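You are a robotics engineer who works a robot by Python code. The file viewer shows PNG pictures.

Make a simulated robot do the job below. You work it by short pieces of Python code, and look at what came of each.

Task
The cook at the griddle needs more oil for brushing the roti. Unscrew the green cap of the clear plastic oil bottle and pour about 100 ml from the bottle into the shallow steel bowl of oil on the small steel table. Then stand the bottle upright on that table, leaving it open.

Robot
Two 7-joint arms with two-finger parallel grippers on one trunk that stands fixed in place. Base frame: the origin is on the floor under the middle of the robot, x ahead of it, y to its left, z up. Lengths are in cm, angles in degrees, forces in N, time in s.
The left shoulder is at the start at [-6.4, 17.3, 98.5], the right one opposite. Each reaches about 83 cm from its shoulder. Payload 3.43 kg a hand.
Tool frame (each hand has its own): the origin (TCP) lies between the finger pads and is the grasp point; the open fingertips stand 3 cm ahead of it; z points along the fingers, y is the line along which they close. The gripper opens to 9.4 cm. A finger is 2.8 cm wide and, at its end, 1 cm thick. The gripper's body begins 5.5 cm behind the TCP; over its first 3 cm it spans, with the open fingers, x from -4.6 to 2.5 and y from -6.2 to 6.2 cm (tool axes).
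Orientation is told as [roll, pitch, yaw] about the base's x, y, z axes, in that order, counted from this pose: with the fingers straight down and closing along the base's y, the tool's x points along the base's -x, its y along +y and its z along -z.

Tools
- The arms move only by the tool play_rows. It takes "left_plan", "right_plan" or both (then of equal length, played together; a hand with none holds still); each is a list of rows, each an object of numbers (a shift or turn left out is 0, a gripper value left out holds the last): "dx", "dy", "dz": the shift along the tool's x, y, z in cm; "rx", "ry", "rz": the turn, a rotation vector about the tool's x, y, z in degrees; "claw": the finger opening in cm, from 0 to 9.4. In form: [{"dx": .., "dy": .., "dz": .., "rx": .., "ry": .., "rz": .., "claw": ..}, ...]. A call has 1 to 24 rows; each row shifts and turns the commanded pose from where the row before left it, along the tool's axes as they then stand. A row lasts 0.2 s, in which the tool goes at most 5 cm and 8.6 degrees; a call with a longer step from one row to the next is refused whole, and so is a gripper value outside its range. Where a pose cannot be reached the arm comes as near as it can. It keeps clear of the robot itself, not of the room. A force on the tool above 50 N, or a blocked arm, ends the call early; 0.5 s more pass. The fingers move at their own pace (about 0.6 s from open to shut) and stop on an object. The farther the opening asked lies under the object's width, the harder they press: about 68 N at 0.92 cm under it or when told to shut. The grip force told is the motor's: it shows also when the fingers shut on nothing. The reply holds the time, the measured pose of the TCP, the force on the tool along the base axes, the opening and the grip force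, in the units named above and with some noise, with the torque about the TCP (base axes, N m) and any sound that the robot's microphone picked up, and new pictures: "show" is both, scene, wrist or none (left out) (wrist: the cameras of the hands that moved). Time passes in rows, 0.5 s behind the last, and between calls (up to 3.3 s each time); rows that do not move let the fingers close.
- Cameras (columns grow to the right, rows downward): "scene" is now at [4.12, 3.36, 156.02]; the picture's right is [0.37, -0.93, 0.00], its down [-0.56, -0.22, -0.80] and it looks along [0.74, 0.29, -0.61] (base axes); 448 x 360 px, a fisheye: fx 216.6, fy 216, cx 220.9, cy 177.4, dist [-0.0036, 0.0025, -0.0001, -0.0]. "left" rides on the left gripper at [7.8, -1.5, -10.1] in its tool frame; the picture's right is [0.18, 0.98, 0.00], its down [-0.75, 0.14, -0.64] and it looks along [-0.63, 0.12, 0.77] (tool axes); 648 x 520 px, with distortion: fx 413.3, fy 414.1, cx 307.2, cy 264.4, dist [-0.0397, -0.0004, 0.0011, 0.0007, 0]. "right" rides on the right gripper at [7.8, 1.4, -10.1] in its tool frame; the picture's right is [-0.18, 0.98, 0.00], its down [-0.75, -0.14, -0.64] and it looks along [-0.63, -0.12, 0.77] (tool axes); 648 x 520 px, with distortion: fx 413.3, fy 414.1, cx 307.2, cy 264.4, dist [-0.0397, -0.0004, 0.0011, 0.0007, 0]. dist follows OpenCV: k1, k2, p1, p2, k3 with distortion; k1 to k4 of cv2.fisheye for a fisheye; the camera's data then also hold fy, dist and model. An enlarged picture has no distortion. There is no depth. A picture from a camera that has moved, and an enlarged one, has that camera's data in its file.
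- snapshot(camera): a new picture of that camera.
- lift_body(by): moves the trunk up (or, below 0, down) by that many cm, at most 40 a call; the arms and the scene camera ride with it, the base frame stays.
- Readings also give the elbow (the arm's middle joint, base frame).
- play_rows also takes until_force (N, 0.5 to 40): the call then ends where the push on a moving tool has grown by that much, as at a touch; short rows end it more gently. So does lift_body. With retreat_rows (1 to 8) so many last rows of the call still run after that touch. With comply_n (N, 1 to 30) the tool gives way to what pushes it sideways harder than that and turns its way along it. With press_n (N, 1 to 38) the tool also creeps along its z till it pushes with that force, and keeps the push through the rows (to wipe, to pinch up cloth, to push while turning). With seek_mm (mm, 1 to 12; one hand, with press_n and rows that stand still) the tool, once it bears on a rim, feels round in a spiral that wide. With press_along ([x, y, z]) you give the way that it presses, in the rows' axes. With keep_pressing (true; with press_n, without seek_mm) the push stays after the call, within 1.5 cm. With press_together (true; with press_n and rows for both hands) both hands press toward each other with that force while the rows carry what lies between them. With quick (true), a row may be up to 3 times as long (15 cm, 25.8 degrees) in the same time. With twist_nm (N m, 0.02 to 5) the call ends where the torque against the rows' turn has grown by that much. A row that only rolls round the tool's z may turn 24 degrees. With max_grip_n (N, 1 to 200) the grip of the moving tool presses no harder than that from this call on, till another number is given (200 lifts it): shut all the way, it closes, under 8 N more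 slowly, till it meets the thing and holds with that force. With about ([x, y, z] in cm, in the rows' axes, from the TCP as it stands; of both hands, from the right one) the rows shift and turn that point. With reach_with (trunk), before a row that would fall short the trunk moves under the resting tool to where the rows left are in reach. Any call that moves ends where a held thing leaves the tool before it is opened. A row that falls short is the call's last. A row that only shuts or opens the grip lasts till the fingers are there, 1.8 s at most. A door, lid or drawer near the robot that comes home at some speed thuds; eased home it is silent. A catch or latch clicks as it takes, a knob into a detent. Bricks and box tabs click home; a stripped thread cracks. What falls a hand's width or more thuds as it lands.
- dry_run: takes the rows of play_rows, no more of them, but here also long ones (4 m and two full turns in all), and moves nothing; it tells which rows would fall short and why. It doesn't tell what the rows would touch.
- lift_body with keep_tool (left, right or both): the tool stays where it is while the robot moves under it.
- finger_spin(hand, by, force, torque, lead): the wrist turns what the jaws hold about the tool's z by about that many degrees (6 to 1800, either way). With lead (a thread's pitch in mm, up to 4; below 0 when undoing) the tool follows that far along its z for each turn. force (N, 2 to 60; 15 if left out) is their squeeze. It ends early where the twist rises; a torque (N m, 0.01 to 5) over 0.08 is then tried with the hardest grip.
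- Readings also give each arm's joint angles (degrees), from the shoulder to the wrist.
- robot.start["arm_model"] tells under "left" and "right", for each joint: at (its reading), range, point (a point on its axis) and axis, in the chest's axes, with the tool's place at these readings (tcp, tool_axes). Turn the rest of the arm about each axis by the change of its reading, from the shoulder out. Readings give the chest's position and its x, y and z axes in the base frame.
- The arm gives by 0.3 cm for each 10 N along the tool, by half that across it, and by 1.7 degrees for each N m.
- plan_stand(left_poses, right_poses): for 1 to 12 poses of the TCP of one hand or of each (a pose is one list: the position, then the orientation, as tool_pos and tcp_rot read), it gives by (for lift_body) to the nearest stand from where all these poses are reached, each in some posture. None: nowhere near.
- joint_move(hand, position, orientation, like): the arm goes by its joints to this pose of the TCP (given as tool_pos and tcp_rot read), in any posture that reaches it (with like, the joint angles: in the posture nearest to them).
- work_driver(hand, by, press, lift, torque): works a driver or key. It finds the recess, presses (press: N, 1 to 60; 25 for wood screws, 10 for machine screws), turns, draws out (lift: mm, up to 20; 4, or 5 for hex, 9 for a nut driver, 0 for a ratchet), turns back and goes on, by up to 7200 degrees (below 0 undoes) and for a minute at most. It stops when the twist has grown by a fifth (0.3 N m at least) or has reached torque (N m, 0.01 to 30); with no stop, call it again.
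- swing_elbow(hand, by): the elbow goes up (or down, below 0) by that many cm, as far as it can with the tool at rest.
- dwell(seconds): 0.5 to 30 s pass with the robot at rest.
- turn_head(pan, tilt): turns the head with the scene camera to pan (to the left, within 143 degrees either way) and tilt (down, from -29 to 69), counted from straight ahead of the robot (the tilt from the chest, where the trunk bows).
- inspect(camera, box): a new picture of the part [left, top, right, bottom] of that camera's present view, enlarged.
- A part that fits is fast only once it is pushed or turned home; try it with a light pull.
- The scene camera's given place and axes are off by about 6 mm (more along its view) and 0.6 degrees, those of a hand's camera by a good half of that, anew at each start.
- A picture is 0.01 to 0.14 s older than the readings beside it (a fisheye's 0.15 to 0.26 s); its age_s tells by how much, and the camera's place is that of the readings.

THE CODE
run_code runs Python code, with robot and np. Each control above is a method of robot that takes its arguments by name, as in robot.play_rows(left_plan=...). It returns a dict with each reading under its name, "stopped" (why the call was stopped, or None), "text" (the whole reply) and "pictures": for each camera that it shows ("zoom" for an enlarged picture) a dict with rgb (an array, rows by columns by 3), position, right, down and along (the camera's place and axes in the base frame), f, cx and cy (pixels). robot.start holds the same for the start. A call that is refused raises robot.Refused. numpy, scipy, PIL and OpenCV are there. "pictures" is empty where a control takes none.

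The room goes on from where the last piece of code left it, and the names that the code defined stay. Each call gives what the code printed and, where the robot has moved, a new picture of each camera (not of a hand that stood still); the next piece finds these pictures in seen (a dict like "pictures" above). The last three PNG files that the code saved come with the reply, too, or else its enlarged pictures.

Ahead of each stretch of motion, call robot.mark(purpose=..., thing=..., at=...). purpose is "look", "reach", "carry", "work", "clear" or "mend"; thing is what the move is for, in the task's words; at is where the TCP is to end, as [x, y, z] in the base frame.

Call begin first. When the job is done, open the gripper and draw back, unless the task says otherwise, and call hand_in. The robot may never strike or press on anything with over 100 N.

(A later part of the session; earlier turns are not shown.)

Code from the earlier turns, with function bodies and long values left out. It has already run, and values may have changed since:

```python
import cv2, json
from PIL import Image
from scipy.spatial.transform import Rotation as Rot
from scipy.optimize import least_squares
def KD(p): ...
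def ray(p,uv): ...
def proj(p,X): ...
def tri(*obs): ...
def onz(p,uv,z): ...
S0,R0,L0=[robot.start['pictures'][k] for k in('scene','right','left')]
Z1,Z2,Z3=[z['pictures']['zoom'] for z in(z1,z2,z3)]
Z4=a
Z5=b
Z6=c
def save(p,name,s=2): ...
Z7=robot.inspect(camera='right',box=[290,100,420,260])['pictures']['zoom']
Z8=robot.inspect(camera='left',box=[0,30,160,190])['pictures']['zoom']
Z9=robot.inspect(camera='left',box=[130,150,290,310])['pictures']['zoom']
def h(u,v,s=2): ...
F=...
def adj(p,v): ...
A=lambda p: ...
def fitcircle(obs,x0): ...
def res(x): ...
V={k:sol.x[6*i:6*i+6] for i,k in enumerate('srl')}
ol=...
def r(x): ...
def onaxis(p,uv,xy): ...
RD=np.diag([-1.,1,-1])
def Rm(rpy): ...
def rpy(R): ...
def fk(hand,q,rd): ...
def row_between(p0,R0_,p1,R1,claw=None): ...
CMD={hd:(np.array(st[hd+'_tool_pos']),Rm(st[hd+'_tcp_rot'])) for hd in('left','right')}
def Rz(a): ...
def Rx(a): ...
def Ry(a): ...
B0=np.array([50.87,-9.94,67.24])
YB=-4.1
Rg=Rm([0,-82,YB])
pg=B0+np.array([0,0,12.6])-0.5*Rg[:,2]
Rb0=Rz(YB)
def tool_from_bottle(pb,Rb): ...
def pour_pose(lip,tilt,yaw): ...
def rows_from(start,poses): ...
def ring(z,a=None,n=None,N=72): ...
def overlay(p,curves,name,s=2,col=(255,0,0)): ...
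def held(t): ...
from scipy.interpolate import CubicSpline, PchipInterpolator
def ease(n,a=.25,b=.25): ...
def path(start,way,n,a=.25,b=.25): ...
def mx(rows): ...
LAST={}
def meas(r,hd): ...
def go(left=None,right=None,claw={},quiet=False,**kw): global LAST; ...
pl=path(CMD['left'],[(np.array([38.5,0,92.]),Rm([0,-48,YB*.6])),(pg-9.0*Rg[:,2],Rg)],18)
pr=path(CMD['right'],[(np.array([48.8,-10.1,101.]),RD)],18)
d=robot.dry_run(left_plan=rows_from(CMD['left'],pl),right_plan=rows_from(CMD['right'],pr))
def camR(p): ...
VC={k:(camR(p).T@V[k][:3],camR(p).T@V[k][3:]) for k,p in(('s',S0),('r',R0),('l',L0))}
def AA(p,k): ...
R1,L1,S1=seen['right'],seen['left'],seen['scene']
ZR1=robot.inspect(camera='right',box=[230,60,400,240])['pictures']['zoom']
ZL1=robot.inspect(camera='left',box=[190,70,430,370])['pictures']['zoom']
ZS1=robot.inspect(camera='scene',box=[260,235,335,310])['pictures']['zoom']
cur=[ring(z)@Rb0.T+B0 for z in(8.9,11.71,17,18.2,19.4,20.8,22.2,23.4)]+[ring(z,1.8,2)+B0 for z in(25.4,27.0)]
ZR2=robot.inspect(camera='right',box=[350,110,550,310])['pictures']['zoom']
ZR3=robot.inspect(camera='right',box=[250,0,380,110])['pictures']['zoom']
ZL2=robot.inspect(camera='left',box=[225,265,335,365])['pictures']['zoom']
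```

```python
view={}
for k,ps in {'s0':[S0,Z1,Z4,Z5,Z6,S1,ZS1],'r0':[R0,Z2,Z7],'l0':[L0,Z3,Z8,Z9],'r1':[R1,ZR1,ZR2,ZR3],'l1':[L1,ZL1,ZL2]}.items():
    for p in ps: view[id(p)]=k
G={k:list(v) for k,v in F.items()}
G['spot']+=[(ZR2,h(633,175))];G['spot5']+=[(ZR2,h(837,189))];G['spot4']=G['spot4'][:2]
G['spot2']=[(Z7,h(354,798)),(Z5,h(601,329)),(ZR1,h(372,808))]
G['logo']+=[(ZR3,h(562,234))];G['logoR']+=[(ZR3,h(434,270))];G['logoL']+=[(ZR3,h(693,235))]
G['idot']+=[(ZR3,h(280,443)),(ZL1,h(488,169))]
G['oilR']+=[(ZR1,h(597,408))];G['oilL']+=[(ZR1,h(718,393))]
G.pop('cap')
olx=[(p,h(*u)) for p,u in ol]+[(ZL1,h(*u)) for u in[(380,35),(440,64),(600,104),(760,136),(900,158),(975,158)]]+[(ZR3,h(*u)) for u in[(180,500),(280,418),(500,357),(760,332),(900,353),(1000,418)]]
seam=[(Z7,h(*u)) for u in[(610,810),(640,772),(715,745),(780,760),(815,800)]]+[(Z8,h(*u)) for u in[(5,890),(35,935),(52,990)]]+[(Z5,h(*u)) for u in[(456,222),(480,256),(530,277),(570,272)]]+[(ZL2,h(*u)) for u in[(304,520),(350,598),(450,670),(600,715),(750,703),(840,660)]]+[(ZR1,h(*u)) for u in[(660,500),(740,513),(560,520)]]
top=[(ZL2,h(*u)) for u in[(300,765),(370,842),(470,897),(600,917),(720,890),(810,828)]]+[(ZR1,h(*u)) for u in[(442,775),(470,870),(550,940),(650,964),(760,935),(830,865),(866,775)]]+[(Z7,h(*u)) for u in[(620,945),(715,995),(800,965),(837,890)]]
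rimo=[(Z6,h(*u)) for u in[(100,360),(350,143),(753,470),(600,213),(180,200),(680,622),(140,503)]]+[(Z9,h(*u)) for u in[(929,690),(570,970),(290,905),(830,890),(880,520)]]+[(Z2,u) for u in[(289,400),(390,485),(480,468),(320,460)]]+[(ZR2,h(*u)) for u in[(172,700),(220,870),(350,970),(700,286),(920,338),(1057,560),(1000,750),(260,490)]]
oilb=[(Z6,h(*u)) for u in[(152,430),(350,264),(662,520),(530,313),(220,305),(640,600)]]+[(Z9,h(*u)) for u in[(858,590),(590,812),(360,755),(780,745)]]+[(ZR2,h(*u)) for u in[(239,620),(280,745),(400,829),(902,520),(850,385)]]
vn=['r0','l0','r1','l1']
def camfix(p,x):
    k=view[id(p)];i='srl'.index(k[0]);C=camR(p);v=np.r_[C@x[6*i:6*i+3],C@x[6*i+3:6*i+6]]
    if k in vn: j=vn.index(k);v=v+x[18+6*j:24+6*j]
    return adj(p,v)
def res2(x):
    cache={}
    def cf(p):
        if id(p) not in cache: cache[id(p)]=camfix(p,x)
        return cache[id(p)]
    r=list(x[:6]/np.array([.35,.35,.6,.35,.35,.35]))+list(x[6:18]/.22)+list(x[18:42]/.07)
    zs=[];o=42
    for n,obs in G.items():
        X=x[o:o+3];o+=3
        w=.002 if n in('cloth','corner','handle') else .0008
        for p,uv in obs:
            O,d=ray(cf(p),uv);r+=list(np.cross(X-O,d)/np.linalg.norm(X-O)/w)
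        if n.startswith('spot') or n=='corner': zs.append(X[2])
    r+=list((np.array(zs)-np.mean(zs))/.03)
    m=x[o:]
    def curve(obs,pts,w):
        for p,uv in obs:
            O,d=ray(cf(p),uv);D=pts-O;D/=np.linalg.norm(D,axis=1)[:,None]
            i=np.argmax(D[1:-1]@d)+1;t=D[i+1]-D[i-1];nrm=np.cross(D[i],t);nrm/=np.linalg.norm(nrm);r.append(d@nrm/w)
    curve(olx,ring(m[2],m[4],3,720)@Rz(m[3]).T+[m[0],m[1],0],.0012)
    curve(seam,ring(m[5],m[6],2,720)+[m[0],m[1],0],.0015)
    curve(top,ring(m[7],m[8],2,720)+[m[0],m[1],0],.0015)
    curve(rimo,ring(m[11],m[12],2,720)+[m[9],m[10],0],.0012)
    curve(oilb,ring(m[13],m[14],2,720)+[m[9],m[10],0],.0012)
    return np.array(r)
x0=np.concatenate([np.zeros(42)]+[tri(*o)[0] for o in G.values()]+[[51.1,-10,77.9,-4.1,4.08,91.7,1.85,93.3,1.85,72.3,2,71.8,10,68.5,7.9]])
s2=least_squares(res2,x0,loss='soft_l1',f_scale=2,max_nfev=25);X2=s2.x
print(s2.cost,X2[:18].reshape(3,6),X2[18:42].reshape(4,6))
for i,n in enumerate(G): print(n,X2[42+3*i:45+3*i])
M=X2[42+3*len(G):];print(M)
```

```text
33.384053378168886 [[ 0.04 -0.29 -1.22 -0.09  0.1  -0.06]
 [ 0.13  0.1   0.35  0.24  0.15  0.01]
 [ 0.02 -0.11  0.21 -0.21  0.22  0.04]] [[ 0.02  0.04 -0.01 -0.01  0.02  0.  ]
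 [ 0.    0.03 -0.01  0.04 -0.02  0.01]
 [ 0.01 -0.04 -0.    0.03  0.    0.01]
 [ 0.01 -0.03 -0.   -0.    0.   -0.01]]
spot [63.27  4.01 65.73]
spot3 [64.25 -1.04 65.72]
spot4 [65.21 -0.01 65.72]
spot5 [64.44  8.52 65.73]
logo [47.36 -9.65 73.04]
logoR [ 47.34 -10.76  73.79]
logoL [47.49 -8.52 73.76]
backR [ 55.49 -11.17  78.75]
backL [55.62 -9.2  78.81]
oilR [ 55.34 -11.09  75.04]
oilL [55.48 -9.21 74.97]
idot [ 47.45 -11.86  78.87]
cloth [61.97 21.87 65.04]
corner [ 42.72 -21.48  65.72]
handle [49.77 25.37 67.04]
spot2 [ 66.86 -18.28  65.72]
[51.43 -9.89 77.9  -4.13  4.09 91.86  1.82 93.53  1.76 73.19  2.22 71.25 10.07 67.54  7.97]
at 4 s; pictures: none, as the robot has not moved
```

```python
VC={k:(X2[6*i:6*i+3],X2[6*i+3:6*i+6]) for i,k in enumerate('srl')}
B0=np.array([51.43,-9.89,65.72]);BOWL=np.array([73.19,2.22,71.25]);MOUTH=27.7
pg=B0+np.array([0,0,12.4])-0.4*Rg[:,2]
robot.mark(purpose='reach',thing='oil bottle',at=[float(v) for v in pg])
pl=path(CMD['left'],[(pg+[0,.05,0],Rg)],8,.2,.4)
r=go(left=pl,until_force=8)
if not r['stopped']:
    r=go(left=[CMD['left']],claw={'left':0},max_grip_n=28)
```

```text
left err [ 0.1  -0.23  0.03] [-0.01 -0.2   0.3 ]
t: 8.7
left_tool_pos: [51.13, -10.04, 78.21]
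left_tcp_rot: [0.0, -82.2, -3.8]
left_wrist_force: [-0.4, -0.3, -0.1]
left_wrist_torque: [-0.01, -0.03, -0.03]
left_grip_width: 9.4
left_grasp_force: 0.0
left_joint angles: [-33.9, 71.3, -8.8, 90.7, -151.5, 69.8, 158.3]
left_elbow: [21.77, 3.38, 106.8]
right_tool_pos: [48.84, -10.04, 100.92]
right_tcp_rot: [0.0, 0.1, 0.1]
right_wrist_force: [0.4, -0.7, 0.6]
right_wrist_torque: [0.0, -0.03, -0.03]
right_grip_width: 6.01
right_grasp_force: 0.1
right_joint angles: [-17.4, 42.8, 4.1, 43.5, -24.6, 91.9, 17.5]
right_elbow: [19.94, -17.6, 117.02]
left joints allow a turn about the tool's z of: [150.0, -30.0]
trunk travel left (down, up): [-26.3, 7.2]
chest position: [-9.38, 0.05, 99.05]
chest axes: [[0.9879, 0.0, -0.1552], [0.0, 1.0, 0.0], [0.1552, 0.0, 0.9879]]
head pan, tilt: [21.5, 37.3]
left err [ 0.1  -0.28  0.04] [ 0.05 -0.3  -0.  ]
t: 9.7
left_tool_pos: [51.13, -10.09, 78.22]
left_tcp_rot: [0.5, -82.3, -4.6]
left_wrist_force: [-0.3, -0.5, 2.3]
left_mean force: [0.03, -0.29, 0.54]
left_wrist_torque: [0.09, 0.03, -0.03]
left_grip_width: 8.14
left_grasp_force: 16.5
left_joint angles: [-33.9, 71.4, -8.8, 90.6, -151.5, 69.8, 158.2]
left_elbow: [21.77, 3.38, 106.8]
right_tool_pos: [48.82, -10.04, 100.93]
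right_tcp_rot: [0.0, 0.1, 0.1]
right_wrist_force: [-0.7, -0.3, 0.4]
right_mean force: [-0.3, 0.07, 0.05]
right_wrist_torque: [-0.04, 0.02, 0.0]
right_grip_width: 6.01
right_grasp_force: 0.0
right_joint angles: [-17.4, 42.8, 4.2, 43.5, -24.6, 91.9, 17.6]
right_elbow: [20.16, -17.55, 117.48]
left joints allow a turn about the tool's z of: [150.0, -30.0]
trunk travel left (down, up): [-26.3, 7.2]
chest position: [-9.4, 0.05, 99.05]
chest axes: [[0.9879, 0.0, -0.155], [0.0, 1.0, 0.0], [0.155, 0.0, 0.9879]]
head pan, tilt: [21.5, 37.3]
at 10 s; pictures: scene, left
```

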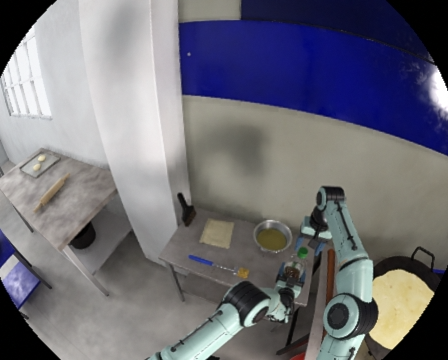

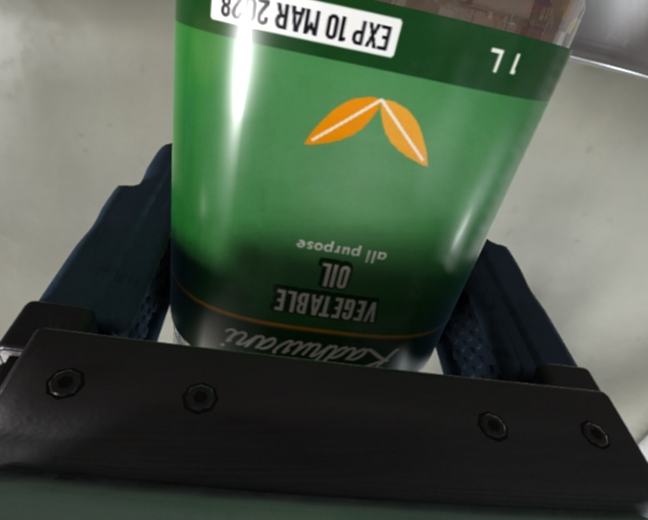

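```python
LG0=seen['left']
ZR4=robot.inspect(camera='right',box=[230,60,400,240])['pictures']['zoom']
def capblob(p):
    im=p['rgb'].astype(float);m=((im[...,1]>1.35*im[...,0])&(im[...,1]>1.35*im[...,2])).astype(np.uint8)
    m=cv2.morphologyEx(m,cv2.MORPH_CLOSE,np.ones((7,7),np.uint8))
    c=max(cv2.findContours(m,cv2.RETR_EXTERNAL,cv2.CHAIN_APPROX_NONE)[0],key=cv2.contourArea)[:,0]
    return c
for p in(ZR1,ZR4):
    c=capblob(p);lo=c[c[:,1]>c[:,1].max()-90]
    pts=np.array([onz(AA(p,'r'),u,93.53)[:2] for u in lo.astype(float)])
    s=least_squares(lambda x:np.linalg.norm(pts-x[:2],axis=1)-x[2],[51,-10,2]);print(c.min(0),c.max(0),s.x,p['position'])
save(ZR4,'a.png',1)
```

```text
[221 238] [432 481] [51.45 -9.85  1.75] [ 41.11  -8.52 111.07]
[223 237] [434 480] [51.44 -9.82  1.75] [ 41.09  -8.52 111.09]
at 10 s; pictures: a.png
```

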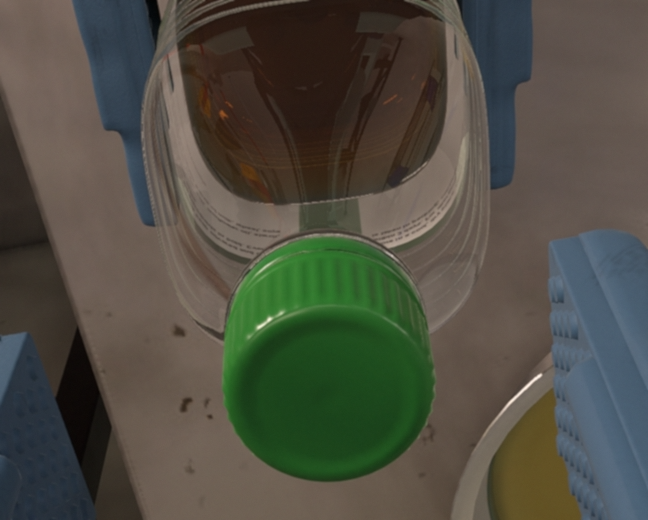

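```python
pt,Rt=meas(LAST,'right')
def intool(p,uv,y):
    o,d=ray(p,uv);o=Rt.T@(o-pt);d=Rt.T@d;return o+d*(y-o[1])/d[1]
for f in(lambda p:p,lambda p:AA(p,'r')):
    print(intool(f(ZR1),h(1099,484),3.05),intool(f(ZR1),h(52,665),-3.05))
pc=np.array([51.42,-9.88,95.0])
pr=path(CMD['right'],[(pc+[-.3,0,2.6],RD),(pc,RD)],8,.25,.4)
d=robot.dry_run(right_plan=rows_from(CMD['right'],pr+[(pc+[0,0,3],RD)]));print(d['text'])
if 'every row' in d['text']:
    robot.mark(purpose='reach',thing='green cap',at=[float(v) for v in pc])
    r=go(right=pr,claw={'right':5.0})
```

```text
[2.46 3.05 1.1 ] [ 1.63 -3.05  2.91]
[2.56 3.05 0.51] [ 1.2  -3.05  3.48]
every row is in reach
right err [0.11 0.15 0.1 ] [-0.   0.1  0.1]
t: 11.6
left_tool_pos: [51.13, -10.09, 78.23]
left_tcp_rot: [0.3, -82.2, -4.4]
left_wrist_force: [0.8, -2.4, 3.9]
left_wrist_torque: [0.07, 0.04, -0.02]
left_grip_width: 8.06
left_grasp_force: 22.9
left_joint angles: [-33.9, 71.2, -8.7, 90.7, -151.4, 69.6, 158.1]
left_elbow: [21.77, 3.38, 106.8]
right_tool_pos: [51.53, -9.73, 95.1]
right_tcp_rot: [0.0, 0.1, 0.1]
right_wrist_force: [0.2, -0.4, 0.4]
right_wrist_torque: [0.0, 0.03, 0.0]
right_grip_width: 4.98
right_grasp_force: 0.3
right_joint angles: [-15.0, 50.7, 3.6, 38.7, -24.5, 87.9, 16.0]
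right_elbow: [22.39, -16.21, 113.23]
right joints allow a turn about the tool's z of: [160.0, -190.0]
trunk travel left (down, up): [-26.3, 7.2]
chest position: [-9.4, 0.04, 99.05]
chest axes: [[0.9879, 0.0, -0.155], [0.0, 1.0, 0.0001], [0.155, -0.0001, 0.9879]]
head pan, tilt: [21.5, 37.3]
at 12 s; pictures: scene, right
```

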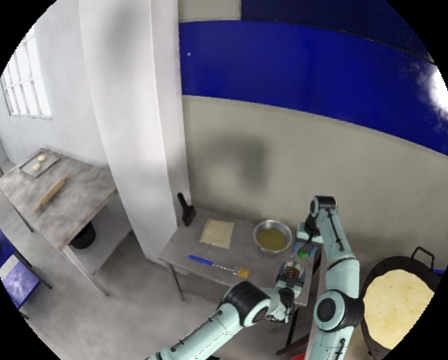

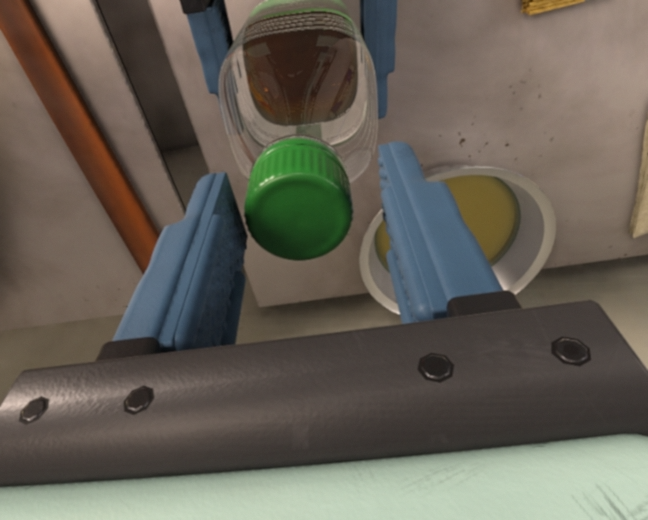

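```python
ZR5=robot.inspect(camera='right',box=[190,110,430,290])['pictures']['zoom']
pt,Rt=meas(LAST,'right')
p=AA(ZR5,'r')
c=capblob(p);lo=c[c[:,1]>c[:,1].max()-90]
pts=np.array([onz(p,u,93.53)[:2] for u in lo.astype(float)])
s=least_squares(lambda x:np.linalg.norm(pts-x[:2],axis=1)-x[2],[51,-10,2]);print(s.x)
t=np.linspace(0,1,20)[:,None]
cur=[(np.array(a)*(1-t)+np.array(b)*t)@Rt.T+pt for y in(-2.49,2.49) for a,b in[([1.4,y,3],[-1.4,y,3]),([1.4,y,3],[1.4,y,-2]),([-1.4,y,3],[-1.4,y,-2])]]
overlay(p,cur+[ring(91.86,1.82,2)+[51.43,-9.89,0]],'a.png')
ZS2=robot.inspect(camera='scene',box=[280,228,325,273])['pictures']['zoom'];overlay(AA(ZS2,'s'),cur,'b.png')
```

```text
[51.45 -9.84  1.71]
at 12 s; pictures: a.png, b.png
```

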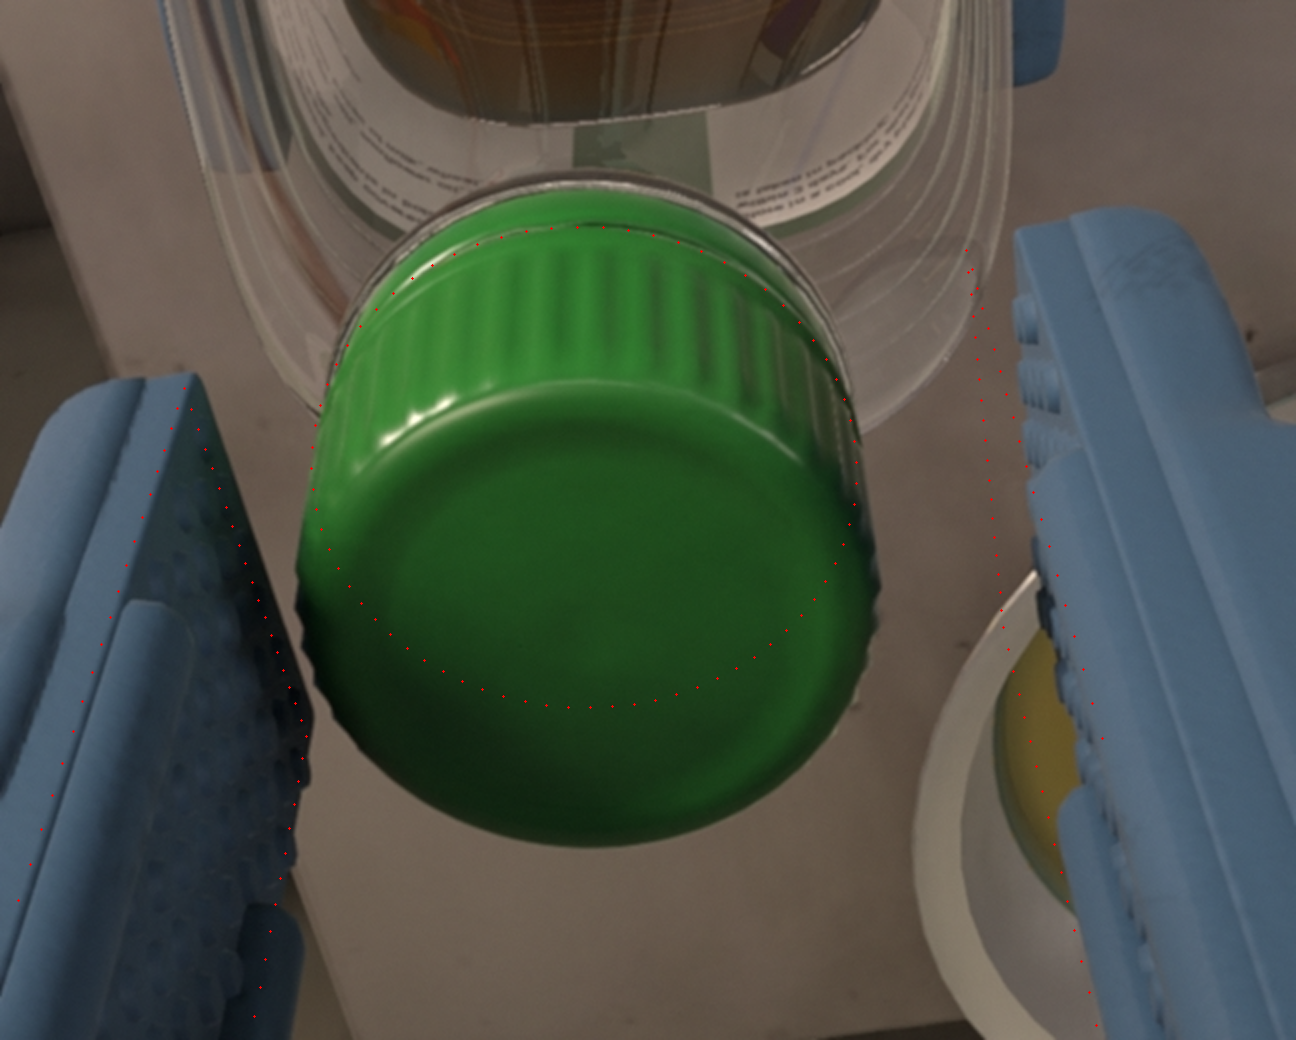

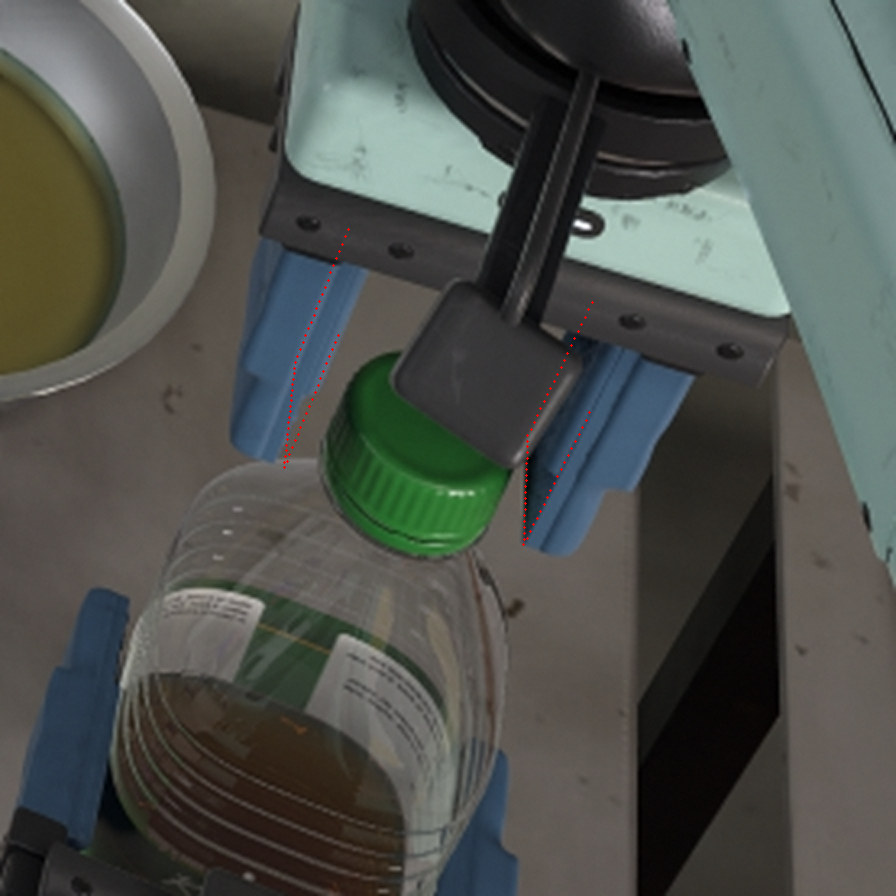

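```python
pc=pc+np.array([0,-.28,0])
robot.mark(purpose='work',thing='green cap',at=[float(v) for v in pc])
r=go(right=[(pc,RD)],claw={'right':4.3},quiet=True);print(r['right_tool_pos'])
r=robot.finger_spin(hand='right',by=-720,force=40,torque=2.0,lead=-3);LAST=r
print(r['text'])
```

```text
[51.61, -10.03, 95.01]
t: 25.3
left_tool_pos: [51.12, -10.08, 78.22]
left_tcp_rot: [0.5, -82.1, -4.6]
left_wrist_force: [0.2, -0.5, 3.2]
left_wrist_torque: [0.1, 0.01, 0.02]
left_grip_width: 8.05
left_grasp_force: 22.4
left_joint angles: [-33.9, 71.3, -8.8, 90.7, -151.5, 69.7, 158.1]
left_elbow: [21.77, 3.38, 106.8]
right_tool_pos: [51.46, -10.05, 95.76]
right_tcp_rot: [0.1, 0.2, 169.6]
right_wrist_force: [0.6, 0.2, 0.5]
right_wrist_torque: [0.01, 0.0, 0.02]
right_grip_width: 3.56
right_grasp_force: 40.5
right_joint angles: [-9.4, 51.3, 21.0, 38.0, -38.4, 91.3, -149.8]
right_elbow: [22.57, -18.05, 112.5]
trunk travel left (down, up): [-26.4, 7.2]
chest position: [-9.4, 0.05, 99.05]
chest axes: [[0.9879, 0.0, -0.155], [0.0, 1.0, 0.0], [0.155, 0.0, 0.9879]]
head pan, tilt: [21.5, 37.3]
fingers rolled: -350.0
strokes: 3
stopped: it has come off its thread and is still held
at 25 s; pictures: scene, right
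```

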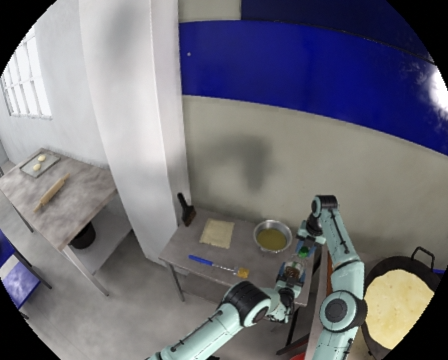

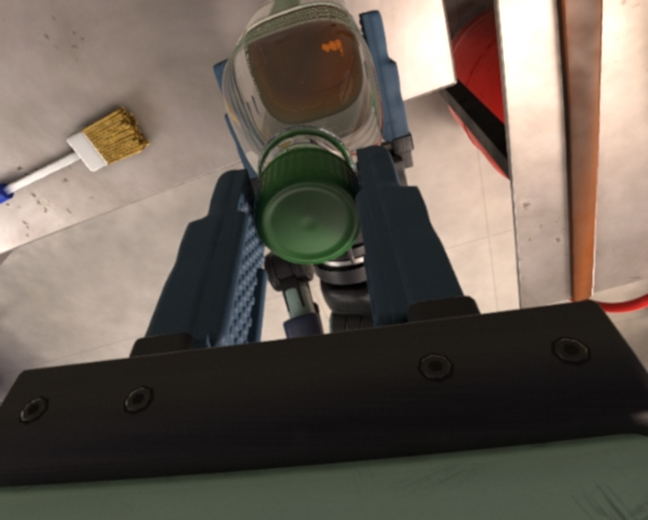

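```python
CMD['right']=meas(LAST,'right');p0,R0r=CMD['right']
n=14
pr=path((p0,RD),[(p0+[0,0,2.1],RD),(np.array([49.6,-12.3,98.8]),RD),(np.array([45.5,-18.2,98.5]),RD)],n,.45,.3)
u=np.r_[np.zeros(4),ease(n-4,.3,.3)]
pr=[(p,Rm([0,0,169.6-(169.6-108)*k])) for (p,_),k in zip(pr,u)]
rows=rows_from(CMD['right'],pr);print(mx(rows),np.array([p for p,_ in pr]))
d=robot.dry_run(right_plan=rows);print(d['text'])
if 'every row' in d['text']:
    robot.mark(purpose='carry',thing='green cap',at=[46.6,-17.3,68.9])
    r=go(right=pr)
```

```text
(np.float64(1.4814655957550353), np.float64(7.833459326931696)) [[ 51.46 -10.05  95.95]
 [ 51.46 -10.05  96.5 ]
 [ 51.46 -10.05  97.27]
 [ 51.45 -10.06  97.92]
 [ 50.99 -10.61  98.4 ]
 [ 50.06 -11.72  98.74]
 [ 49.28 -12.72  98.8 ]
 [ 48.57 -13.67  98.8 ]
 [ 47.87 -14.64  98.78]
 [ 47.18 -15.63  98.74]
 [ 46.52 -16.61  98.68]
 [ 45.98 -17.44  98.6 ]
 [ 45.62 -18.    98.53]
 [ 45.5  -18.2   98.5 ]]
every row is in reach
right err [ 0.14  0.07 -0.07] [ 0.13 -0.06 -0.1 ]
t: 28.5
left_tool_pos: [51.12, -10.08, 78.22]
left_tcp_rot: [0.7, -82.2, -4.6]
left_wrist_force: [-1.0, -0.2, 3.0]
left_wrist_torque: [0.13, -0.01, 0.01]
left_grip_width: 8.05
left_grasp_force: 22.7
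left_joint angles: [-33.9, 71.3, -8.8, 90.7, -151.5, 69.8, 158.1]
left_elbow: [21.77, 3.38, 106.8]
right_tool_pos: [45.64, -18.13, 98.43]
right_tcp_rot: [-0.1, -0.1, 107.9]
right_wrist_force: [-0.3, 0.3, 0.4]
right_wrist_torque: [0.0, -0.02, -0.02]
right_grip_width: 3.51
right_grasp_force: 66.5
right_joint angles: [-2.9, 30.2, 12.5, 66.0, -28.0, 81.0, -92.4]
right_elbow: [16.65, -24.68, 120.5]
right joints allow a turn about the tool's z of: [310.0, -90.0]
trunk travel left (down, up): [-26.4, 7.2]
chest position: [-9.4, 0.05, 99.05]
chest axes: [[0.9879, 0.0, -0.155], [0.0, 1.0, 0.0], [0.155, 0.0, 0.9879]]
head pan, tilt: [21.5, 37.3]
at 29 s; pictures: scene, right
```

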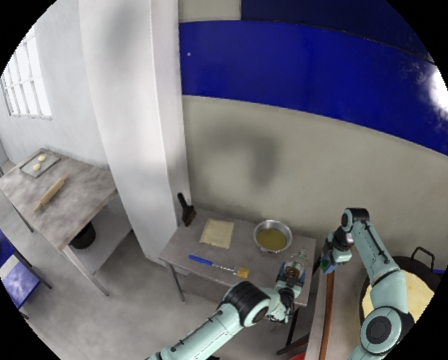

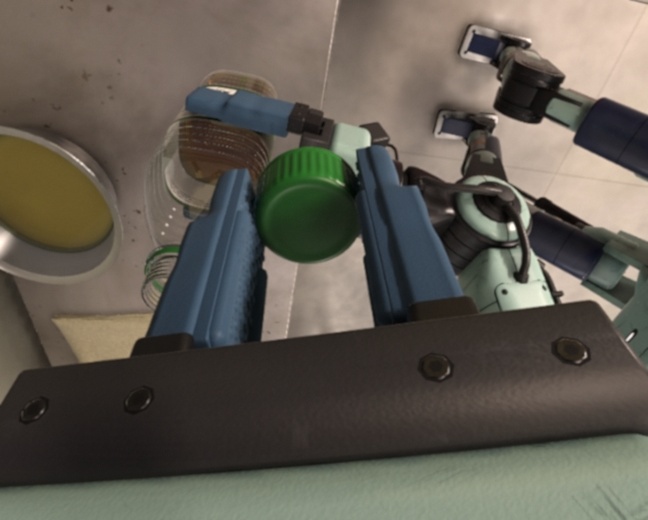

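```python
ZS3=robot.inspect(camera='scene',box=[274,242,318,286])['pictures']['zoom']
BOX=[248,212,298,262]
ZB0=robot.inspect(camera='scene',box=BOX)['pictures']['zoom']
ZR6=robot.inspect(camera='right',box=[0,110,220,320])['pictures']['zoom']
overlay(AA(ZS3,'s'),[ring(27.7,1.45,2)+B0,ring(9.28,4.05,3)@Rb0.T+B0],'a.png')
cb=[ring(71.25,10.07,2)+[73.19,2.22,0],ring(71.25,9.0,2)+[73.19,2.22,0],ring(67.54,7.97,2)+[73.19,2.22,0]]
overlay(AA(ZB0,'s'),cb,'b.png');overlay(AA(ZR6,'r'),cb+[ring(27.7,1.45,2)+B0],'c.png')
```

```text
at 29 s; pictures: a.png, b.png, c.png
```

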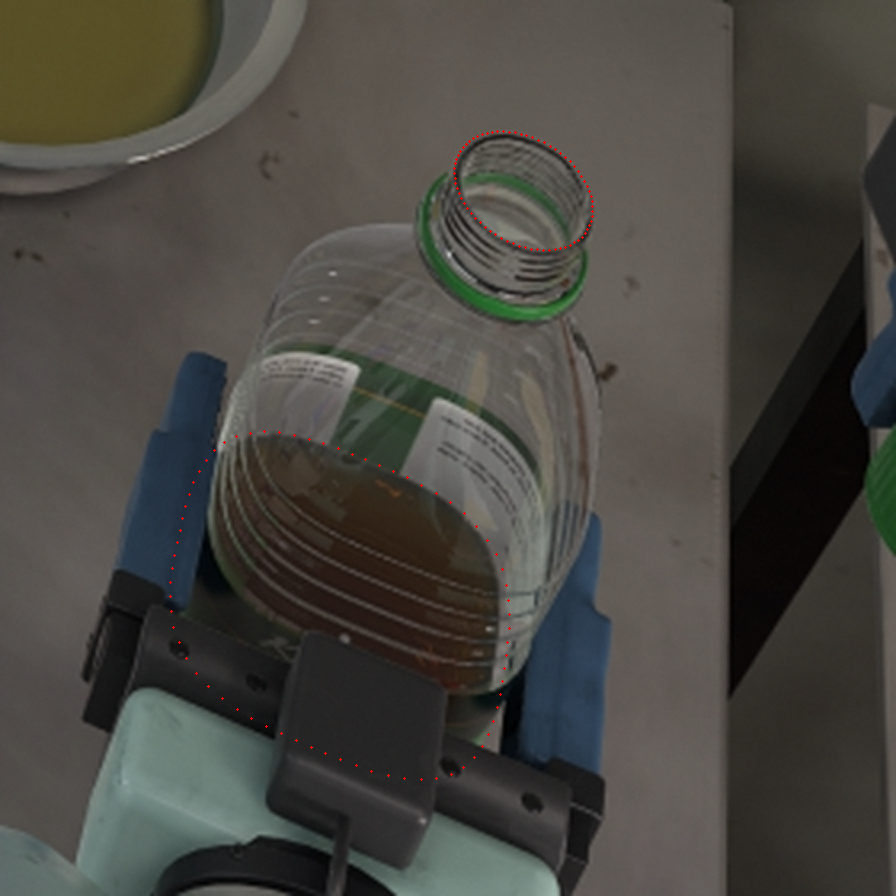

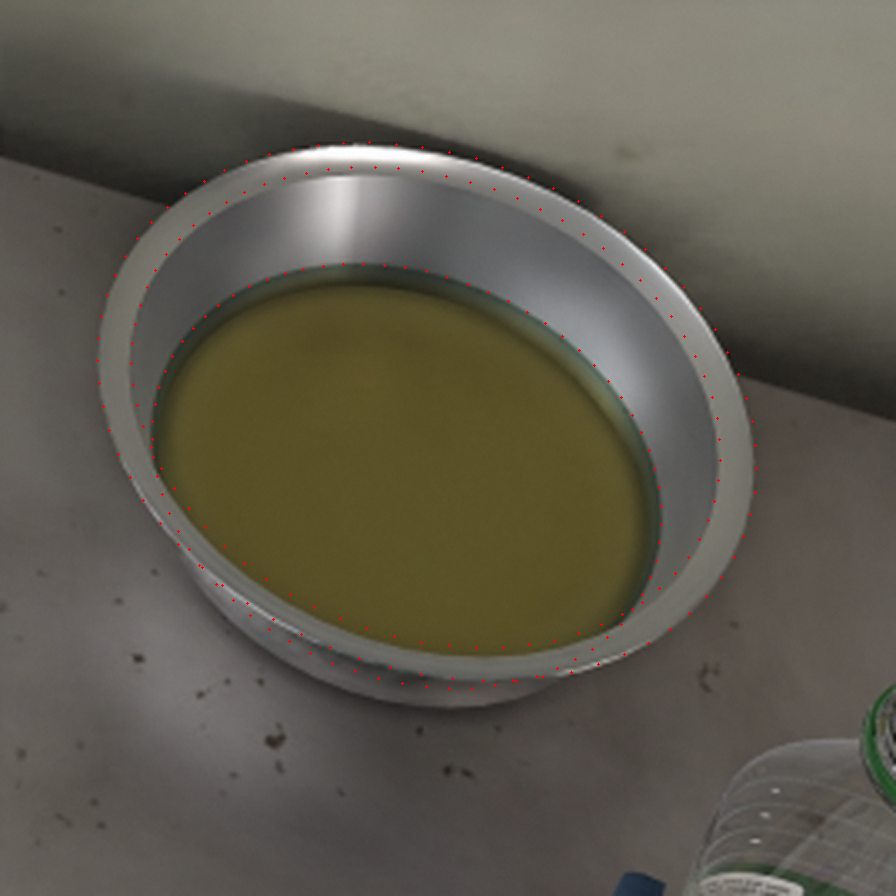

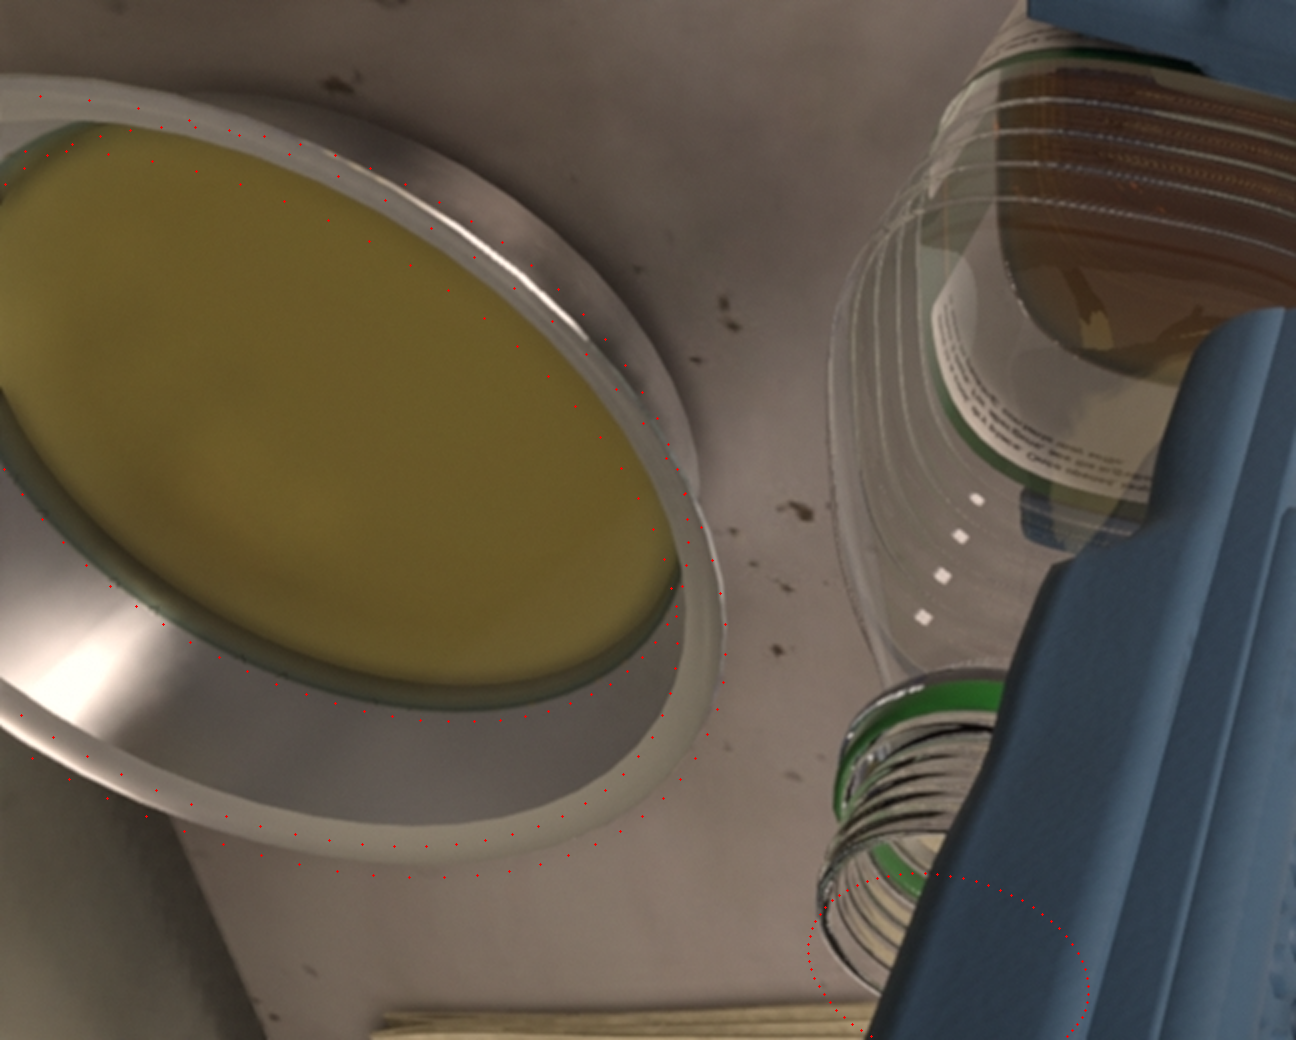

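```python
pL,RL=CMD['left']
OFF=(Rb0.T@(pL-B0),Rb0.T@RL)
def tool_from_bottle(pb,Rb): return pb+Rb@OFF[0],Rb@OFF[1]
def bottle_from_tool(p,R): Rb=R@OFF[1].T;return p-Rb@OFF[0],Rb
def tpose(pos,tilt,yaw): return np.array(pos,float),Rz(yaw)@Rx(tilt)@OFF[1]
LIP=np.array([0,-1.4,MOUTH]);PY=10
def pour_pose(tilt,z=78.0,lip=(72.6,4.4)):
    Rb=Rz(PY)@Rx(tilt);p,R=tool_from_bottle(np.array([*lip,0])-Rb@LIP,Rb);p[2]=z;return p,R
pl=path(CMD['left'],[tpose(pL+[0.2,.6,4.5],0,YB),tpose([56,2,86.5],10,0),tpose([63.5,13.5,85.5],40,6),pour_pose(74,80)],24,.2,.3)
pcap=np.array([46.6,-17.3,68.9])
hold=[(CMD['right'][0],CMD['right'][1])]*7
pr=hold+path(CMD['right'],[(pcap+[0,0,1.0],Rm([0,0,40]))],17,.35,.35)
def box(x,y,z): return np.array(np.meshgrid(np.linspace(*x,5),np.linspace(*y,7),np.linspace(*z,6))).reshape(3,-1).T
def handpts(p,R,w): return np.vstack([box((-4.8,3),(-7,7),(-12,-5.5)),box((-1.4,1.4),(-w/2-2,w/2+2),(-5.5,3)),box((-5.5,5.5),(-5.5,5.5),(-26,-12)),box((5,10),(-3.5,3.5),(-12,-8))])@R.T+p
BP=np.vstack([ring(z,N=16) for z in np.linspace(0,27.7,15)])
from scipy.spatial.distance import cdist
rimp=ring(71.25,10.07,2)+[73.19,2.22,0]
for (a,b) in zip(pl,pr):
    pb,Rb=bottle_from_tool(*a);Lp=np.vstack([handpts(*a,8.1),BP@Rb.T+pb]);Rp=handpts(*b,3.6)
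    print(a[0],b[0],'hands %.1f rim %.1f low %.1f'%(cdist(Lp,Rp).min(),cdist(Lp,rimp).min(),Lp[:,2].min()),pb+Rb@LIP)
print(mx(rows_from(CMD['left'],pl)),mx(rows_from(CMD['right'],pr)))
print(robot.dry_run(left_plan=rows_from(CMD['left'],pl),right_plan=rows_from(CMD['right'],pr))['text'])
print(robot.dry_run(left_plan=rows_from(CMD['left'],pl[1::2]+[pour_pose(85),pour_pose(96)]))['text'])
```

```text
[51.04 -9.8  78.66] [ 45.5 -18.2  98.5] hands 5.1 rim 10.5 low 66.2 [ 51.33 -11.28  93.91]
[51.07 -9.72 80.06] [ 45.5 -18.2  98.5] hands 5.0 rim 10.4 low 67.6 [ 51.36 -11.19  95.31]
[51.16 -9.43 81.94] [ 45.5 -18.2  98.5] hands 5.3 rim 10.2 low 69.5 [ 51.46 -10.9   97.18]
[51.38 -8.81 83.27] [ 45.5 -18.2  98.5] hands 5.6 rim 9.8 low 70.8 [ 51.68 -10.32  98.51]
[52.02 -7.15 84.4 ] [ 45.5 -18.2  98.5] hands 5.2 rim 8.9 low 71.9 [52.32 -8.94 99.61]
[53.   -4.71 85.35] [ 45.5 -18.2  98.5] hands 6.0 rim 7.2 low 72.7 [ 53.31  -7.01 100.49]
[54.16 -1.95 86.04] [ 45.5 -18.2  98.5] hands 7.8 rim 5.8 low 73.3 [ 54.49  -4.9  101.07]
[55.35  0.7  86.44] [ 45.51 -18.19  98.2 ] hands 9.6 rim 4.8 low 73.6 [ 55.73  -2.96 101.31]
[56.47  2.88 86.49] [ 45.54 -18.16  97.33] hands 11.1 rim 4.1 low 73.6 [ 56.89  -1.53 101.16]
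[57.67  5.02 86.43] [ 45.6  -18.12  95.95] hands 12.6 rim 3.7 low 73.5 [ 58.21  -0.37 100.76]
[58.97  7.17 86.3 ] [ 45.67 -18.06  94.16] hands 14.2 rim 3.8 low 73.4 [ 59.67   0.59 100.12]
[60.3   9.22 86.13] [ 45.75 -18.    92.07] hands 13.8 rim 4.7 low 73.4 [61.21  1.38 99.26]
[61.6  11.1  85.91] [ 45.83 -17.93  89.83] hands 13.4 rim 5.9 low 73.4 [62.75  2.01 98.2 ]
[62.81 12.69 85.67] [ 45.92 -17.86  87.58] hands 13.1 rim 7.2 low 73.6 [64.21  2.49 97.01]
[63.89 13.94 85.38] [ 46.01 -17.79  85.33] hands 12.8 rim 8.3 low 73.7 [65.51  2.79 95.77]
[64.91 15.07 84.93] [ 46.09 -17.71  83.07] hands 12.8 rim 8.2 low 73.8 [66.76  3.09 94.3 ]
[65.88 16.12 84.3 ] [ 46.18 -17.64  80.82] hands 12.8 rim 7.6 low 73.8 [67.97  3.4  92.57]
[66.8  17.07 83.51] [ 46.27 -17.57  78.57] hands 13.0 rim 7.3 low 73.7 [69.12  3.71 90.64]
[67.63 17.84 82.66] [ 46.35 -17.5   76.33] hands 13.2 rim 7.0 low 73.6 [70.16  3.97 88.66]
[68.33 18.42 81.82] [ 46.43 -17.44  74.24] hands 13.4 rim 6.3 low 73.5 [71.03  4.17 86.77]
[68.88 18.8  81.07] [ 46.5  -17.38  72.45] hands 13.5 rim 5.4 low 73.3 [71.72  4.3  85.13]
[69.28 19.02 80.49] [ 46.56 -17.34  71.07] hands 13.6 rim 4.5 low 73.2 [72.21  4.37 83.87]
[69.51 19.12 80.13] [ 46.59 -17.31  70.2 ] hands 13.6 rim 4.0 low 72.8 [72.5   4.39 83.08]
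[69.59 19.16 80.  ] [ 46.6 -17.3  69.9] hands 13.6 rim 3.8 low 72.7 [72.6   4.4  82.81]
(np.float64(3.075365442186031), np.float64(5.762337812439204)) (np.float64(2.255083405850543), np.float64(5.355128445295768))
every row is in reach
every row is in reach
at 29 s; pictures: scene
```

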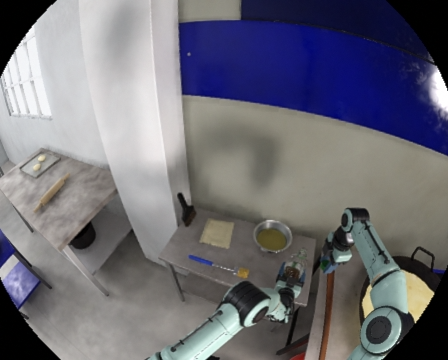

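```python
robot.mark(purpose='carry',thing='oil bottle',at=[float(v) for v in pl[-1][0]])
r=go(left=pl,right=pr)
ZB1=robot.inspect(camera='scene',box=[205,190,305,290])['pictures']['zoom'];save(ZB1,'a.png')
```

```text
left err [-0.14 -0.19 -0.14] [-0.38 -0.01 -0.15]
right err [ 0.36 -0.12 -0.23] [ 0.14 -0.01  0.2 ]
t: 33.9
left_tool_pos: [69.45, 18.97, 79.86]
left_tcp_rot: [87.6, -16.2, -71.8]
left_wrist_force: [0.4, -0.1, -4.3]
left_wrist_torque: [-0.51, -0.08, 0.03]
left_grip_width: 8.16
left_grasp_force: 25.8
left_joint angles: [-16.4, 81.3, -40.0, 49.4, -138.1, 40.4, 93.1]
left_elbow: [25.27, 11.54, 98.21]
right_tool_pos: [46.96, -17.42, 69.67]
right_tcp_rot: [0.1, -0.1, 40.2]
right_wrist_force: [-1.1, 0.2, 0.0]
right_wrist_torque: [0.01, 0.01, -0.02]
right_grip_width: 3.51
right_grasp_force: 66.8
right_joint angles: [-2.8, 54.6, -5.1, 73.8, -22.4, 44.5, -26.6]
right_elbow: [23.86, -21.57, 108.91]
left joints allow a turn about the tool's z of: [300.0, -100.0]
right joints allow a turn about the tool's z of: [240.0, -160.0]
trunk travel left (down, up): [-26.4, 7.2]
chest position: [-9.36, 0.07, 99.0]
chest axes: [[0.9878, 0.0, -0.1558], [0.0, 1.0, -0.0002], [0.1558, 0.0002, 0.9878]]
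head pan, tilt: [21.5, 37.3]
at 34 s; pictures: scene, right, left, a.png
```

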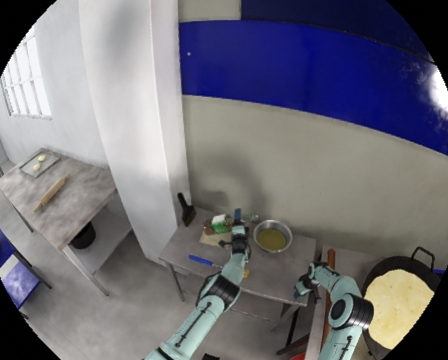

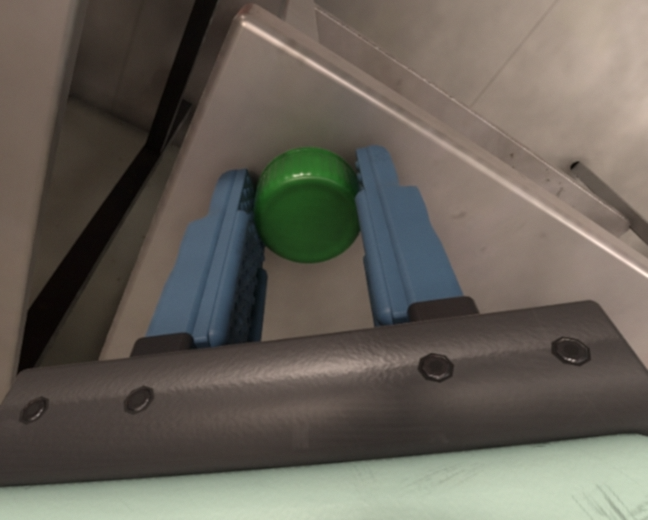

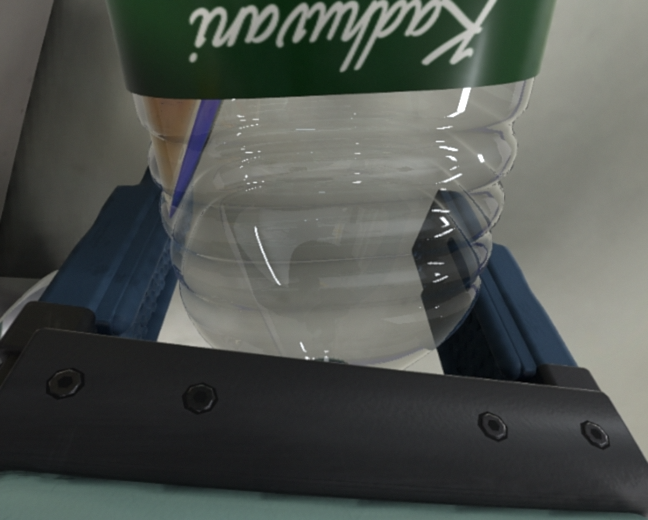

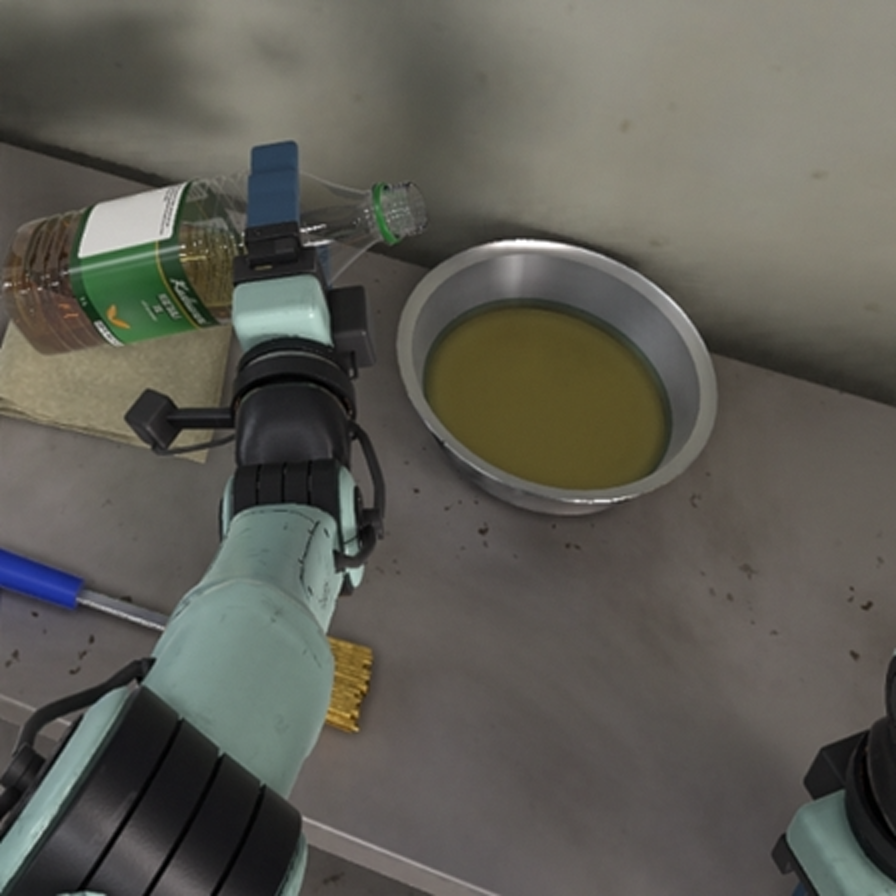

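```python
LG1=seen['left']
ZC1=robot.inspect(camera='scene',box=[198,195,264,255])['pictures']['zoom'];save(ZC1,'a.png',2)
ZC2=robot.inspect(camera='scene',box=[160,150,340,330])['pictures']['zoom']
Image.fromarray(np.hstack([Z4['rgb'],ZC2['rgb']])).resize((1600,800)).save('b.png')
save(LG1,'c.png')
print(LG1['age_s'])
LG2=robot.snapshot(camera='left')['pictures']['left'];print(np.abs(LG2['rgb'].astype(float)-LG1['rgb']).mean())
```

```text
0.044
7.456685264324153
at 34 s; pictures: a.png, b.png, c.png
```

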